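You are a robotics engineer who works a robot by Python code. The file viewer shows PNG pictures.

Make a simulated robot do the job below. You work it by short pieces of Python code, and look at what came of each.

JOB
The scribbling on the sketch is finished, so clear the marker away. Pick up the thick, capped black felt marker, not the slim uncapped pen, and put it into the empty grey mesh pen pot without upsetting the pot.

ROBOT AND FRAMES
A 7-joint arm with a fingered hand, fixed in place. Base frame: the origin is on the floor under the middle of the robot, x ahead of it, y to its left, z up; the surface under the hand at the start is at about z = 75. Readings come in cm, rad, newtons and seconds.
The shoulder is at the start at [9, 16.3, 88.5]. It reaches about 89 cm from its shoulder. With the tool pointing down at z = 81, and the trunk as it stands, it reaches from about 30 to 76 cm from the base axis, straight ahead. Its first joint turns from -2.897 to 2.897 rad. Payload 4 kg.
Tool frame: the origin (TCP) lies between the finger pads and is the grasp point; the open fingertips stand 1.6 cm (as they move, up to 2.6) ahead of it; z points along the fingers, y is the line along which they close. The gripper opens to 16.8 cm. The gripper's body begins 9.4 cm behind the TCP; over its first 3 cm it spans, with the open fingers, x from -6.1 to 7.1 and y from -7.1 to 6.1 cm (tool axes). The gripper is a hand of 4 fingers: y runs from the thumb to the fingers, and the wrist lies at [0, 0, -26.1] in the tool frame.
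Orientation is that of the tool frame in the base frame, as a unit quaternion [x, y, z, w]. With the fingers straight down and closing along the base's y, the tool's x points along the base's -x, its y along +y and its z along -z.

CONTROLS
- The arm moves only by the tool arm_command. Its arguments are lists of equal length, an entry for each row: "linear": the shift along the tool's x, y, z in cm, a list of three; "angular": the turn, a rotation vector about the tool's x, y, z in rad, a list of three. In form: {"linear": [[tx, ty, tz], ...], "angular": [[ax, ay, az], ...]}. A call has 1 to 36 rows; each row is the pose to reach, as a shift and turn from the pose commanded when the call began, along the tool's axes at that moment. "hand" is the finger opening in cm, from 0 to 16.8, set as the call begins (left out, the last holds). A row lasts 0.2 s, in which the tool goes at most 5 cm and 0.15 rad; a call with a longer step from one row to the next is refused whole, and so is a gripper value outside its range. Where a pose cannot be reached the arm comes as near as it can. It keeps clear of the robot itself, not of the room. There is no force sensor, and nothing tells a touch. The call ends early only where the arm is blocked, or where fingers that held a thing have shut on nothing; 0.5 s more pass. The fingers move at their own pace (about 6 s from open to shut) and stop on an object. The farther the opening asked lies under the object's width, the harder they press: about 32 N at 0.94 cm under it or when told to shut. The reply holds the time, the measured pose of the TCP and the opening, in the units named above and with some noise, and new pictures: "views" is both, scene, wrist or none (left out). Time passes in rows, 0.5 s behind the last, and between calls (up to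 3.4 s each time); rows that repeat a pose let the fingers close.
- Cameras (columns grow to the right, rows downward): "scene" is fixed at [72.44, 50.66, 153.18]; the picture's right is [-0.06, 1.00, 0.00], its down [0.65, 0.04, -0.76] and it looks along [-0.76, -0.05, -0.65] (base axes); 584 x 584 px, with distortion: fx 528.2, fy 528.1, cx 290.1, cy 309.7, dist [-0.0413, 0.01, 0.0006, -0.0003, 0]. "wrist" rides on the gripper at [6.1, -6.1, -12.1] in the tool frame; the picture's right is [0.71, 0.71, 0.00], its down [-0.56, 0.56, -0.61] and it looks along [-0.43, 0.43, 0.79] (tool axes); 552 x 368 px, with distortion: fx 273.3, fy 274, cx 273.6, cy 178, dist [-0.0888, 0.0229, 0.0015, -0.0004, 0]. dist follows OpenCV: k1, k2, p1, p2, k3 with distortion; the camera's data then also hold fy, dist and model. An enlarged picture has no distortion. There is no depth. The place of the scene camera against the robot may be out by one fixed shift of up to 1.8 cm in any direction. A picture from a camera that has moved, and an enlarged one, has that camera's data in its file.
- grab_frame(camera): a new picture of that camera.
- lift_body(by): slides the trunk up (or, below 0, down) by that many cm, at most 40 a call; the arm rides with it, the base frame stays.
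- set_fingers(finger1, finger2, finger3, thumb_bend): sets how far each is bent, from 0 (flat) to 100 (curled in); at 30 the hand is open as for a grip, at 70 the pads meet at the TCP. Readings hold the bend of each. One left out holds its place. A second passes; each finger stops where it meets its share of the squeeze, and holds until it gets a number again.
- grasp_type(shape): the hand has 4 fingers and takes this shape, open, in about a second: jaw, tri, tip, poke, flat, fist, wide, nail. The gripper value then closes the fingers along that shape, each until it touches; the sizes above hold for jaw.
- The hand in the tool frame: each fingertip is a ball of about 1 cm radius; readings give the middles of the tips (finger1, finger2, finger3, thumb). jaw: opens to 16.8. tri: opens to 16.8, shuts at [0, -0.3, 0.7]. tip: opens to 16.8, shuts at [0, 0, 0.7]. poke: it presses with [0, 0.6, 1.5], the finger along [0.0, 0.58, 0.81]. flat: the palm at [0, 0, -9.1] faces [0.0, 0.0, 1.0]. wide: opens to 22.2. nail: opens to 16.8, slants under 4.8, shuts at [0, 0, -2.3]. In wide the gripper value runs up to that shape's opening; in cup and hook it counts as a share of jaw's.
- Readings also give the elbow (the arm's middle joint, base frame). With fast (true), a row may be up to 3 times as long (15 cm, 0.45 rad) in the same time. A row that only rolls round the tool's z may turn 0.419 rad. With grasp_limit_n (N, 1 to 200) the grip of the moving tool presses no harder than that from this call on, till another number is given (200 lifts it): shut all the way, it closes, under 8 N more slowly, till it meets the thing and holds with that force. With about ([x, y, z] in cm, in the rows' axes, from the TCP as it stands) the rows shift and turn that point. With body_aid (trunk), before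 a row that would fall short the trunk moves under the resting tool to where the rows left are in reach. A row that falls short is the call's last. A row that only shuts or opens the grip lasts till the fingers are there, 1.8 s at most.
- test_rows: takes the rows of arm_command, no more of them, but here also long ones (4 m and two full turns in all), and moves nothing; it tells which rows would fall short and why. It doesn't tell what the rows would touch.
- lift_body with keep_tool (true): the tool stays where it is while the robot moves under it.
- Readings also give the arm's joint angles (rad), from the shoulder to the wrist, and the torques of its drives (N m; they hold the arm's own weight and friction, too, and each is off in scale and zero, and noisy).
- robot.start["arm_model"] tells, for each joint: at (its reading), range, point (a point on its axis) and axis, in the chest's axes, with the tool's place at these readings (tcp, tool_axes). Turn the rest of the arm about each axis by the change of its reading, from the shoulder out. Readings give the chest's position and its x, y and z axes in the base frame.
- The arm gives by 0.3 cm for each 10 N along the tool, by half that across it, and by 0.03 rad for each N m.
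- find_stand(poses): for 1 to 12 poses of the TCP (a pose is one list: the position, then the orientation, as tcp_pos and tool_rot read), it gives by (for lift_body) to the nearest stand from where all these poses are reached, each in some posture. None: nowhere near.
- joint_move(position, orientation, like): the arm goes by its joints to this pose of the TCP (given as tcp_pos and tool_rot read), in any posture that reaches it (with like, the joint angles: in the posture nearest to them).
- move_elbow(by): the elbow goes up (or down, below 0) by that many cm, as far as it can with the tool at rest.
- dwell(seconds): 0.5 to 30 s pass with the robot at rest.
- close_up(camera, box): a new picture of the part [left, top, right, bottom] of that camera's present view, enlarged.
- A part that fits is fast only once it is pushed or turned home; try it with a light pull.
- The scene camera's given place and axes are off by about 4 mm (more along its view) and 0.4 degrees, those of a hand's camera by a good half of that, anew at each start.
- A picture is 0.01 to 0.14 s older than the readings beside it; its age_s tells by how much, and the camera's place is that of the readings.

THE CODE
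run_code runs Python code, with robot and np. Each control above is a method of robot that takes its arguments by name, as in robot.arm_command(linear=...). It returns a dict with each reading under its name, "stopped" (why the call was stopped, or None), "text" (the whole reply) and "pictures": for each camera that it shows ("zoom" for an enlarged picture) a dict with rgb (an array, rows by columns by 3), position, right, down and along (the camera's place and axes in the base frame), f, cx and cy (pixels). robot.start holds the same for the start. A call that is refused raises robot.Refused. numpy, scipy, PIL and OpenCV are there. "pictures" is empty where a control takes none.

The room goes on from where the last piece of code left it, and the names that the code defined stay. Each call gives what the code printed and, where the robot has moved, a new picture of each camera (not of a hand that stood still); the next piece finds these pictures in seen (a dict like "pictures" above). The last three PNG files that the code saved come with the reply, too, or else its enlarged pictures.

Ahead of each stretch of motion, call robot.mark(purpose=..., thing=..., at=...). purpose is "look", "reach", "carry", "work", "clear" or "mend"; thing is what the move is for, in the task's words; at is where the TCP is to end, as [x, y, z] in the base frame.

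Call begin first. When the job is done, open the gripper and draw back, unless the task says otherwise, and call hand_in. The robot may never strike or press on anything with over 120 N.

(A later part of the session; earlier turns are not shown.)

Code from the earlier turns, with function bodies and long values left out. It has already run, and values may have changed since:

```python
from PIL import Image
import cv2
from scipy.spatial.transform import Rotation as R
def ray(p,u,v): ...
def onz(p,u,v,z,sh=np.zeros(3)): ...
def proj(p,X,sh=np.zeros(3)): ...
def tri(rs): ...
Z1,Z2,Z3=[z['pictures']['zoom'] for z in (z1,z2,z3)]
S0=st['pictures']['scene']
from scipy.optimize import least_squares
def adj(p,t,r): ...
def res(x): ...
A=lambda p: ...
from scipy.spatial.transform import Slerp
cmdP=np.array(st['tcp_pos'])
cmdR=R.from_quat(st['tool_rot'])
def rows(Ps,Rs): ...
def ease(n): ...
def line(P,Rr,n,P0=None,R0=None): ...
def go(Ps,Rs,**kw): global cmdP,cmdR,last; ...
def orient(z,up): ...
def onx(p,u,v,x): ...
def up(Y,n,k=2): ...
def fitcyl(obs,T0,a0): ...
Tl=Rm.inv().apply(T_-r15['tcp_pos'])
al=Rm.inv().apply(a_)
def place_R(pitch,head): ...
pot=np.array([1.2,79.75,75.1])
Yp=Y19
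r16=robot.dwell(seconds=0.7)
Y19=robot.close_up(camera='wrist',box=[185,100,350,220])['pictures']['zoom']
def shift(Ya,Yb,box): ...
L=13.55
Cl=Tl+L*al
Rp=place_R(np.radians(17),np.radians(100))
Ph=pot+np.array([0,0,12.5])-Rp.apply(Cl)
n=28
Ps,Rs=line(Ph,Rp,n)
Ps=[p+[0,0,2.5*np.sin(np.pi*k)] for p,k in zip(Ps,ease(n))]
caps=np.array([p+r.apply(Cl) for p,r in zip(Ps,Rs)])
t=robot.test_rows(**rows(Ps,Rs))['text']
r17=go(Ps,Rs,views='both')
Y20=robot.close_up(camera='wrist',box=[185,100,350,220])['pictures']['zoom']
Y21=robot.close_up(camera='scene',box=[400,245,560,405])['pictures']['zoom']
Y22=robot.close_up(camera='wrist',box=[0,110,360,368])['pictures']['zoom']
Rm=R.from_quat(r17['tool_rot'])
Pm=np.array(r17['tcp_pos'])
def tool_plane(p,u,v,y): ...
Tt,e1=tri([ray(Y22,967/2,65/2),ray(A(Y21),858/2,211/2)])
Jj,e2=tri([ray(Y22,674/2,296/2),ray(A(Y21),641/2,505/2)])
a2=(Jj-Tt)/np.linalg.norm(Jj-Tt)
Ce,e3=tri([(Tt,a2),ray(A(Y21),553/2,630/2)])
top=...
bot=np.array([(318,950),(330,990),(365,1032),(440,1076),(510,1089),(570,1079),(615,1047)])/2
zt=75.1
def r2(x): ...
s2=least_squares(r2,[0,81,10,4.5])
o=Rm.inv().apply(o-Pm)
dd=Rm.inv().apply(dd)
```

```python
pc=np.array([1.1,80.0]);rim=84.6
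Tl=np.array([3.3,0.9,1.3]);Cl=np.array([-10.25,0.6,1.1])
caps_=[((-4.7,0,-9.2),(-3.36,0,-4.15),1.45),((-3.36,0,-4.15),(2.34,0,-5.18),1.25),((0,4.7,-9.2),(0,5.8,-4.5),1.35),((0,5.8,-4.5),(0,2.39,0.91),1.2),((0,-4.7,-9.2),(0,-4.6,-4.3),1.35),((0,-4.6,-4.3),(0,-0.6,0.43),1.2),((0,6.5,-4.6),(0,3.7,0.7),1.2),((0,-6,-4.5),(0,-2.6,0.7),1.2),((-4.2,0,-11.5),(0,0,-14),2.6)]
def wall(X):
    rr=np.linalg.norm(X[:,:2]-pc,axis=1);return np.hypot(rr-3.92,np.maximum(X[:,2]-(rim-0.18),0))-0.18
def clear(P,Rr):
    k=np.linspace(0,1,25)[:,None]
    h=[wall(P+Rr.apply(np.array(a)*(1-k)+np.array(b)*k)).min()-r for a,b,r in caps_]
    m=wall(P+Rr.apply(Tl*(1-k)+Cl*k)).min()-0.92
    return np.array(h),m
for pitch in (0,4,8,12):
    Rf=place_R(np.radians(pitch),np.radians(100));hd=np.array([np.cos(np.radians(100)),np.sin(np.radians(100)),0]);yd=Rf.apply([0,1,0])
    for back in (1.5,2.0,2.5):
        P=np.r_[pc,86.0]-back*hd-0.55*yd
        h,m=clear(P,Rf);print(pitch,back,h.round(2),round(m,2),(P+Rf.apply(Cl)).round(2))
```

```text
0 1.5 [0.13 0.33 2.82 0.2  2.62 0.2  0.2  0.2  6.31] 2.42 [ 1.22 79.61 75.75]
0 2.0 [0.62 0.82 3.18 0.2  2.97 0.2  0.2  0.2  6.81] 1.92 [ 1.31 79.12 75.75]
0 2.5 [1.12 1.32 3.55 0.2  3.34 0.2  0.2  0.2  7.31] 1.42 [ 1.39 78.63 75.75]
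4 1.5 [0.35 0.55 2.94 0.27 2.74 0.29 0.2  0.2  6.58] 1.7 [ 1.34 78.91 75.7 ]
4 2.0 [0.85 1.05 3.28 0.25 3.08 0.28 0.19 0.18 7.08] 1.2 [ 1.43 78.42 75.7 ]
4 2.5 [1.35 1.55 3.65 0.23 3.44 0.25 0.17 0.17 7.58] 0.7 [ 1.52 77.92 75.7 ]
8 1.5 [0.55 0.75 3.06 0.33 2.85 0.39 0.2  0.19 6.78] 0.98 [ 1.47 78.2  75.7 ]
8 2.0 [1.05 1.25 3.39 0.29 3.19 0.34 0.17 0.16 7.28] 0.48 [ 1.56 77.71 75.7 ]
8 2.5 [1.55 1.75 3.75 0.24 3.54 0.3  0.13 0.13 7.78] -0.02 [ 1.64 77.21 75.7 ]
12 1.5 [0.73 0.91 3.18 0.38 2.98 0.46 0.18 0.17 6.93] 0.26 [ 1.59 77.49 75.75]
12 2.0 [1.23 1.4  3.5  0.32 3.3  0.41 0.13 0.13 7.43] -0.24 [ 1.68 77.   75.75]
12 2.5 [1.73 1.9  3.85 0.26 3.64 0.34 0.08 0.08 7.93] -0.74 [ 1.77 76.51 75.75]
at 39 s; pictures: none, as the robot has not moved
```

```python
Rf=place_R(np.radians(3),np.radians(100));yd=Rf.apply([0,1,0])
off=np.array([-0.08,0.03,0.1])
Pf=np.r_[pc,86.2]-2.1*hd-0.55*yd-off
n=14;e=ease(n);k2=np.clip(np.arange(1,n+1)/10,0,1);k2=k2*k2*(3-2*k2)
sl=Slerp([0,1],R.concatenate([cmdR,Rf]))
Ps=[np.r_[cmdP[:2]+(Pf-cmdP)[:2]*b,cmdP[2]+(Pf-cmdP)[2]*a] for a,b in zip(e,k2)];Rs=[sl(b) for b in k2]
cl=np.array([(clear(p+off,r)[0].min(),clear(p+off,r)[1]) for p,r in zip(Ps,Rs)]);print(cl.T)
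t=robot.test_rows(**rows(Ps,Rs))['text'];print(t)
assert 'every row is in reach' in t and cl.min()>0.3
robot.mark(purpose='carry',thing='thick capped black felt marker',at=[float(v) for v in Pf+off])
r18=go(Ps,Rs,views='both')
Y23=robot.close_up(camera='scene',box=[410,290,530,410])['pictures']['zoom']
Y24=robot.close_up(camera='wrist',box=[130,90,400,310])['pictures']['zoom']
up(Y23,'a.png');up(Y24,'b.png')
```

```text
[[9.611 9.042 8.183 7.113 5.912 4.664 3.459 2.396 1.577 1.068 0.894 0.894
  0.556 0.386]
 [3.457 3.065 2.533 2.02  1.753 1.613 1.485 1.379 1.308 1.281 1.281 1.281
  1.281 1.281]]
every row is in reach
fingertips at the last pose, as now bent (base frame): [[0.7, 79.1, 94.9], [3.2, 79.2, 86.0], [1.8, 72.9, 88.8], [0.3, 78.3, 86.1]]
time: 42.2
tcp_pos: [0.94, 77.96, 86.15]
tool_rot: [0.466, 0.557, 0.441, -0.527]
gripper_width: 7.47
shape: fingers
bend: [32.0, 62.0, 100.0, 71.0]
fingertips: [[8.96, -0.04, 0.67], [-0.02, 2.39, 0.91], [2.34, -0.01, -5.18], [-0.01, -0.6, 0.43]]
joint angles: [-0.96, -0.902, 0.881, 1.735, 0.209, -0.979, 1.752]
joint torques: [0.15, 0.32, -17.17, -6.34, 0.44, -1.78, 0.08]
elbow: [8.71, 35.22, 110.38]
joints allow a turn about the tool's z of: [2.094, -4.712]
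trunk travel left (down, up): [-44.8, 14.2]
chest position: [0.07, 0.0, 96.31]
chest axes: [[1.0, 0.0, 0.0001], [0.0, 1.0, -0.0003], [-0.0001, 0.0003, 1.0]]
at 42 s; pictures: scene, wrist, a.png, b.png
```

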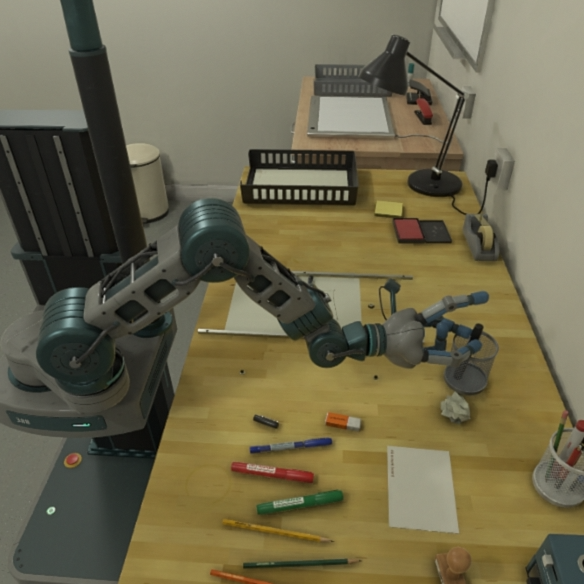

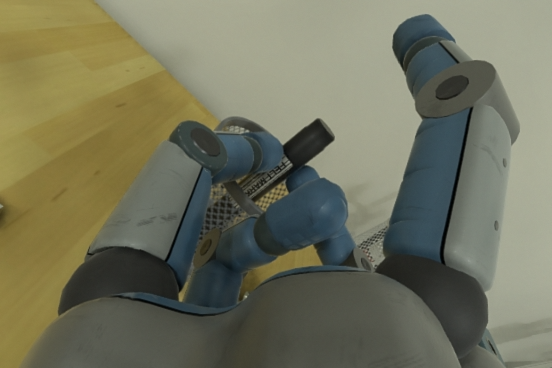

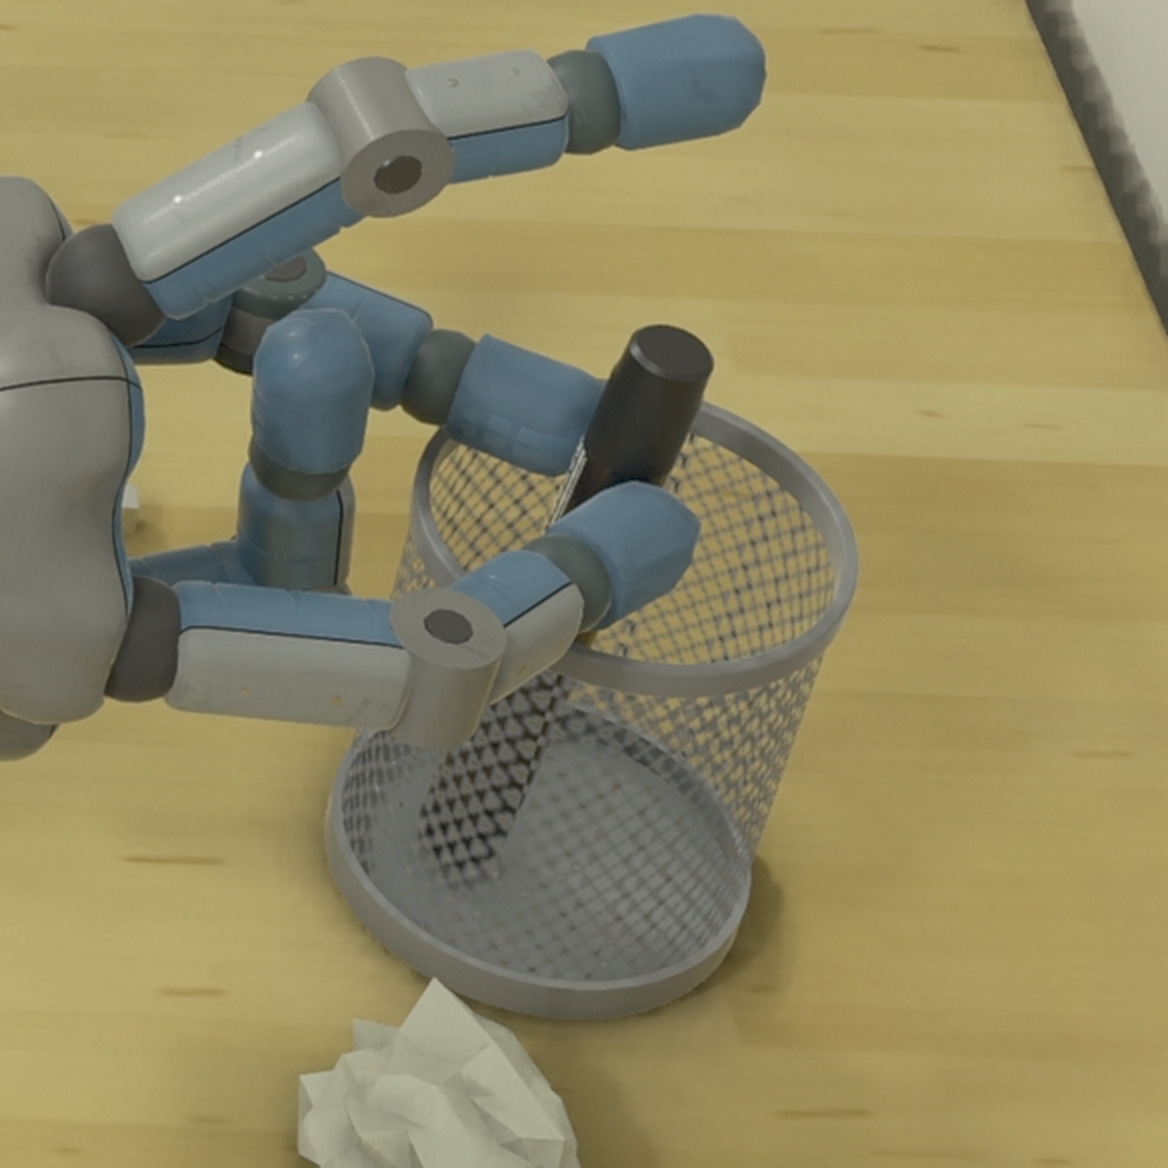

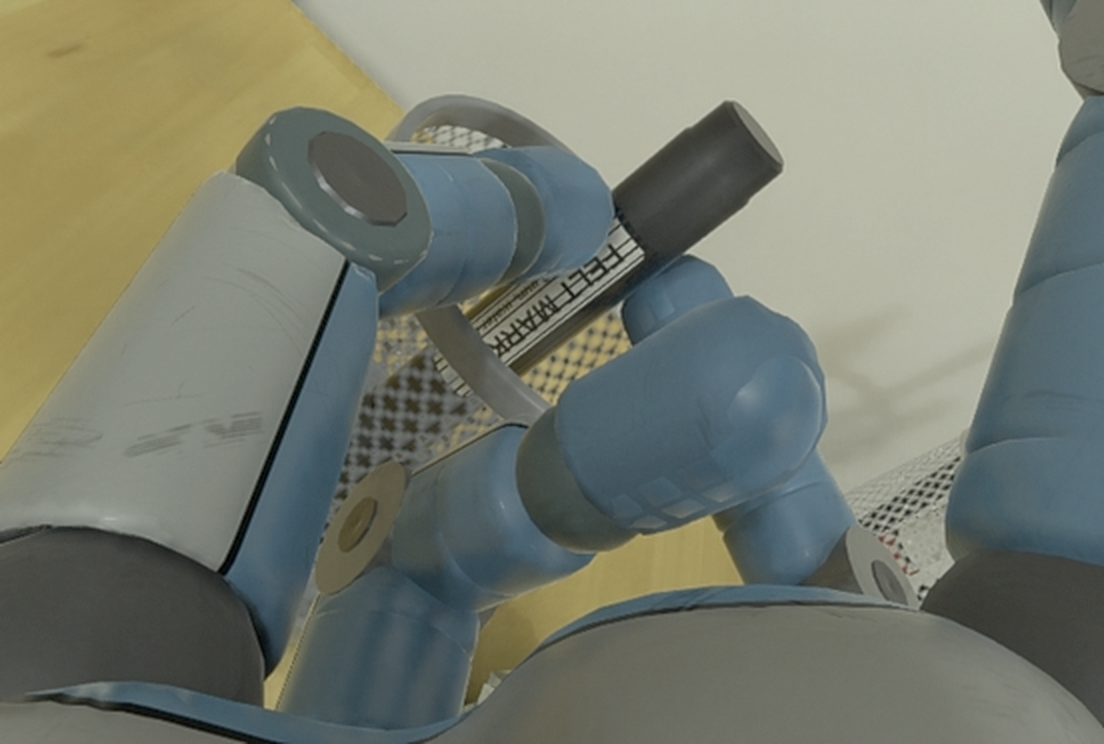

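```python
Pend=cmdP-12*hd+[0,0,10]
robot.mark(purpose='clear',thing='thick capped black felt marker',at=[float(v) for v in Pend])
r19=robot.set_fingers(finger2=54,thumb_bend=57);print(r19['text'])
Y23=robot.close_up(camera='scene',box=[410,290,530,410])['pictures']['zoom']
Y24=robot.close_up(camera='wrist',box=[130,90,400,310])['pictures']['zoom']
```

```text
time: 43.5
tcp_pos: [0.95, 77.95, 86.14]
tool_rot: [0.466, 0.557, 0.441, -0.527]
gripper_width: 7.6
shape: fingers
bend: [32.0, 60.0, 100.0, 65.0]
fingertips: [[8.96, -0.04, 0.67], [0.0, 3.04, 0.73], [2.34, -0.01, -5.18], [0.03, -1.59, 0.39]]
joint angles: [-0.962, -0.902, 0.88, 1.735, 0.209, -0.979, 1.752]
joint torques: [0.32, 0.22, -16.97, -6.17, 0.35, -1.64, 0.04]
elbow: [8.71, 35.22, 110.38]
trunk travel left (down, up): [-44.8, 14.2]
chest position: [0.08, 0.0, 96.31]
chest axes: [[1.0, 0.0, 0.0], [0.0, 1.0, -0.0003], [0.0, 0.0003, 1.0]]
at 44 s; pictures: scene, wrist, 107_zoom.png, 108_zoom.png
```

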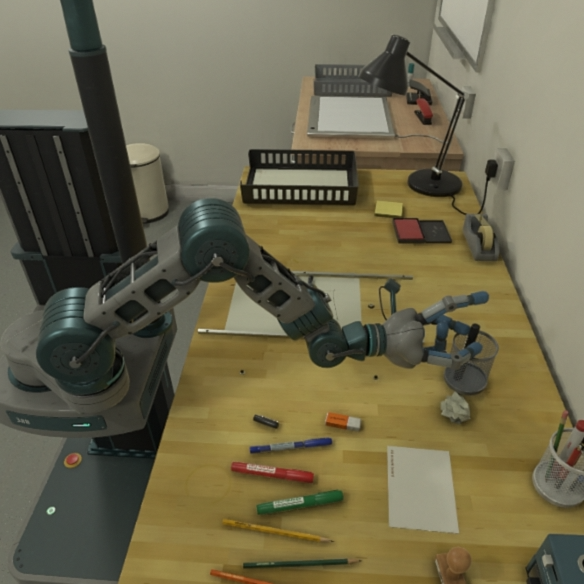

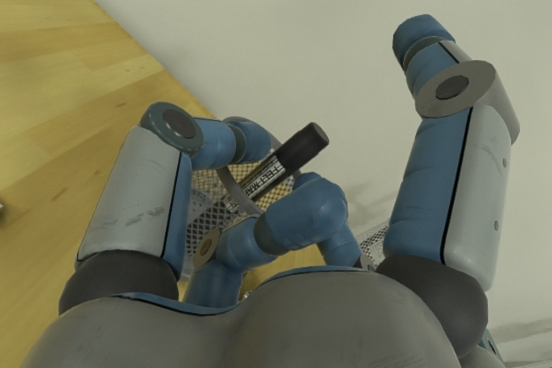

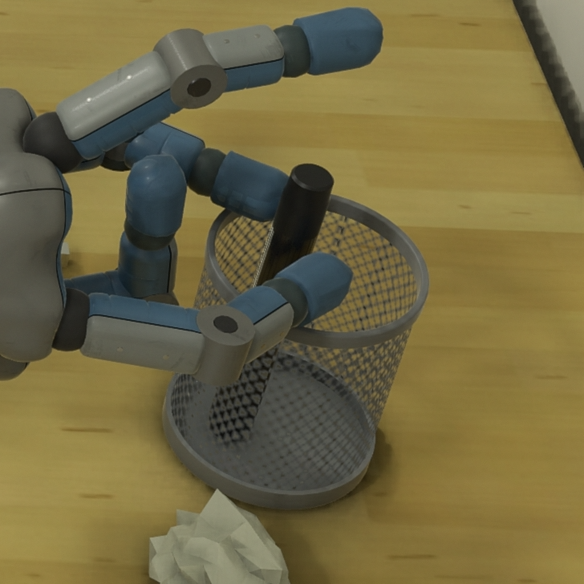

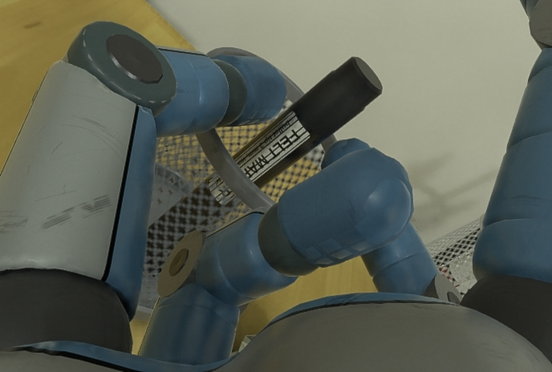

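```python
Pend=cmdP-15*hd+[0,0,12]
robot.mark(purpose='clear',thing='thick capped black felt marker',at=[float(v) for v in Pend])
P1=cmdP-8*hd+[0,0,5];R1=place_R(np.radians(8),np.radians(100));R2_=place_R(np.radians(20),np.radians(100))
Ps,Rs=line(P1,R1,9);Pb,Rb=line(Pend,R2_,12,P1,R1)
print([round(clear(p+off,r)[0].min(),2) for p,r in zip(Ps,Rs)])
t=robot.test_rows(**rows(Ps+Pb,Rs+Rb))['text'];print(t)
assert 'every row is in reach' in t
r20=go(Ps,Rs)
assert not r20['stopped']
r21=go(Pb,Rb,hand=16.8,views='both')
Y25=robot.close_up(camera='scene',box=[420,315,520,415])['pictures']['zoom']
Image.fromarray(np.hstack([Z2['rgb'],Y25['rgb']])).save('a.png')
Image.fromarray(np.hstack([S0['rgb'],r21['pictures']['scene']['rgb']])).save('b.png')
```

```text
[np.float64(0.55), np.float64(0.99), np.float64(1.63), np.float64(2.53), np.float64(3.73), np.float64(5.0), np.float64(6.13), np.float64(6.93), np.float64(7.23)]
every row is in reach
fingertips at the last pose, as now bent (base frame): [[2.9, 66.8, 106.2], [6.4, 64.3, 97.9], [4.3, 59.1, 102.1], [1.9, 63.2, 98.0]]
time: 45.7
tcp_pos: [2.22, 70.08, 91.12]
tool_rot: [0.484, 0.578, 0.421, -0.504]
gripper_width: 8.26
shape: fingers
bend: [32.0, 54.0, 100.0, 56.0]
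fingertips: [[8.96, -0.04, 0.67], [-0.07, 4.31, 0.69], [2.34, -0.01, -5.18], [0.04, -3.89, 0.62]]
joint angles: [-0.838, -1.107, 0.532, 2.082, 0.309, -0.881, 1.841]
joint torques: [0.7, -0.14, -14.06, -5.98, 0.58, -1.52, 0.06]
elbow: [11.21, 27.76, 117.13]
joints allow a turn about the tool's z of: [2.094, -4.712]
trunk travel left (down, up): [-44.8, 14.2]
chest position: [0.07, -0.02, 96.49]
chest axes: [[1.0, 0.0, 0.0], [0.0, 1.0, -0.0002], [0.0, 0.0002, 1.0]]
time: 48.4
tcp_pos: [3.68, 63.46, 98.0]
tool_rot: [0.526, 0.627, 0.369, -0.44]
gripper_width: 16.72
shape: jaw
bend: [30.0, 30.0, 30.0, 31.0]
fingertips: [[9.44, -0.05, 0.74], [0.02, 9.39, 0.68], [-9.29, -0.03, 0.72], [-0.09, -9.31, 0.6]]
joint angles: [-0.775, -1.206, 0.061, 2.213, 0.236, -0.339, 1.731]
joint torques: [0.41, 0.35, -10.1, -7.86, 0.3, -1.48, 0.01]
elbow: [16.04, 16.32, 122.22]
joints allow a turn about the tool's z of: [1.222, -4.712]
trunk travel left (down, up): [-44.8, 14.2]
chest position: [0.07, -0.02, 96.49]
chest axes: [[1.0, 0.0, 0.0], [0.0, 1.0, -0.0002], [0.0, 0.0002, 1.0]]
at 48 s; pictures: scene, wrist, a.png, b.png
```

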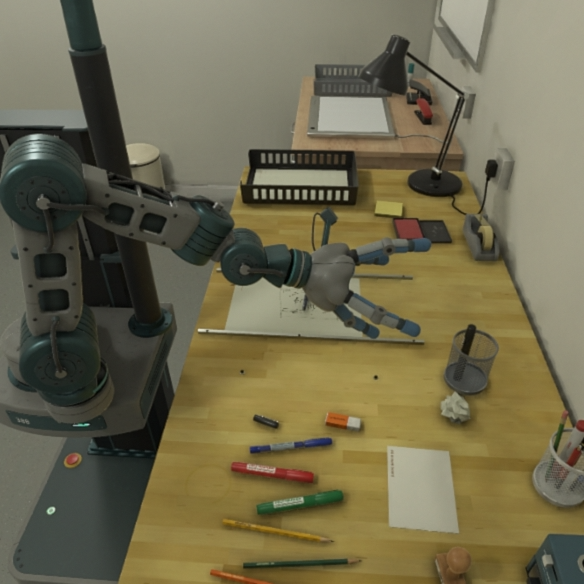

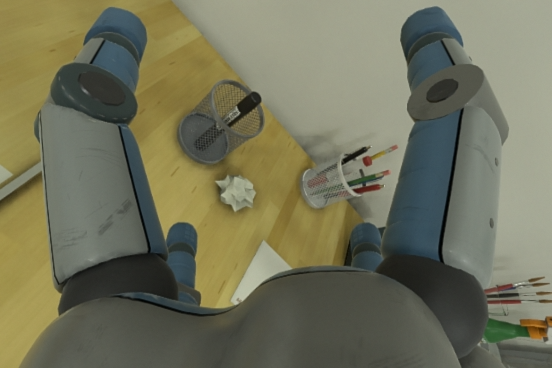

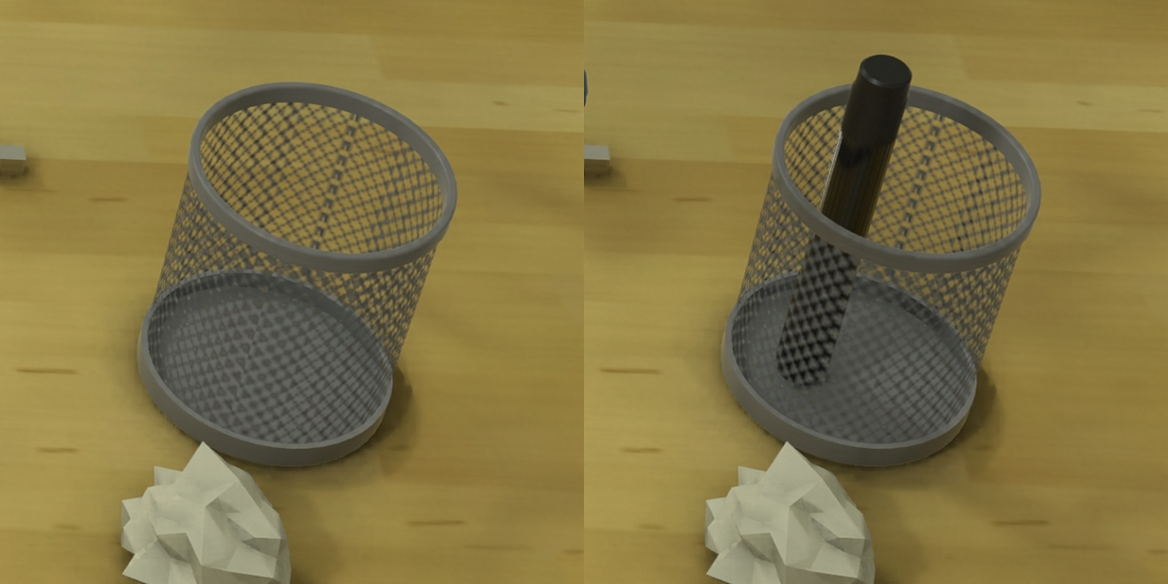

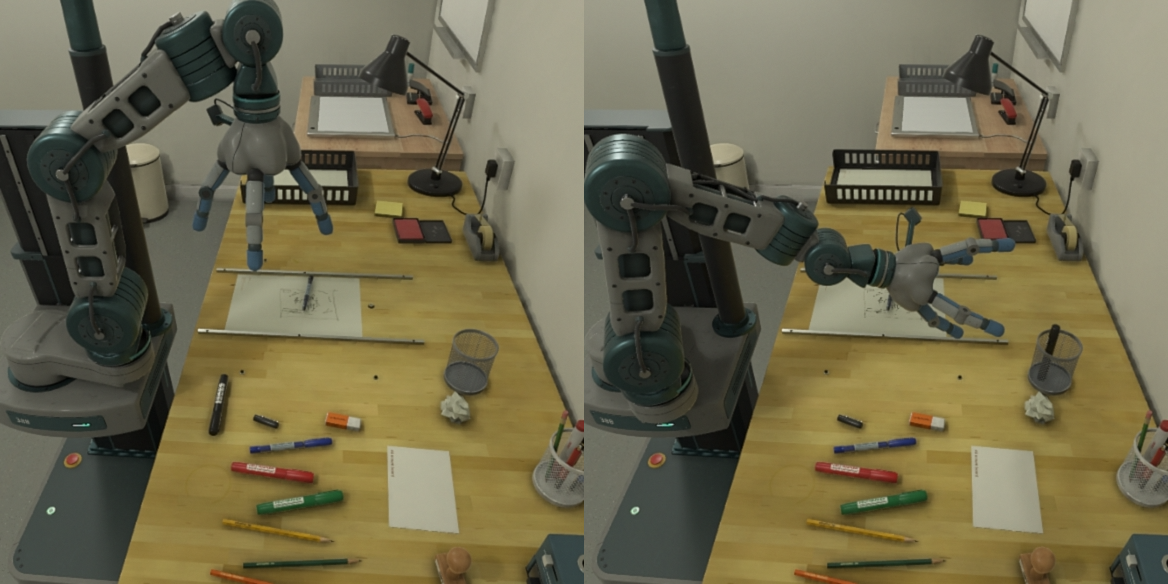

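Request:
hand_in()

```text
Handed in.
```

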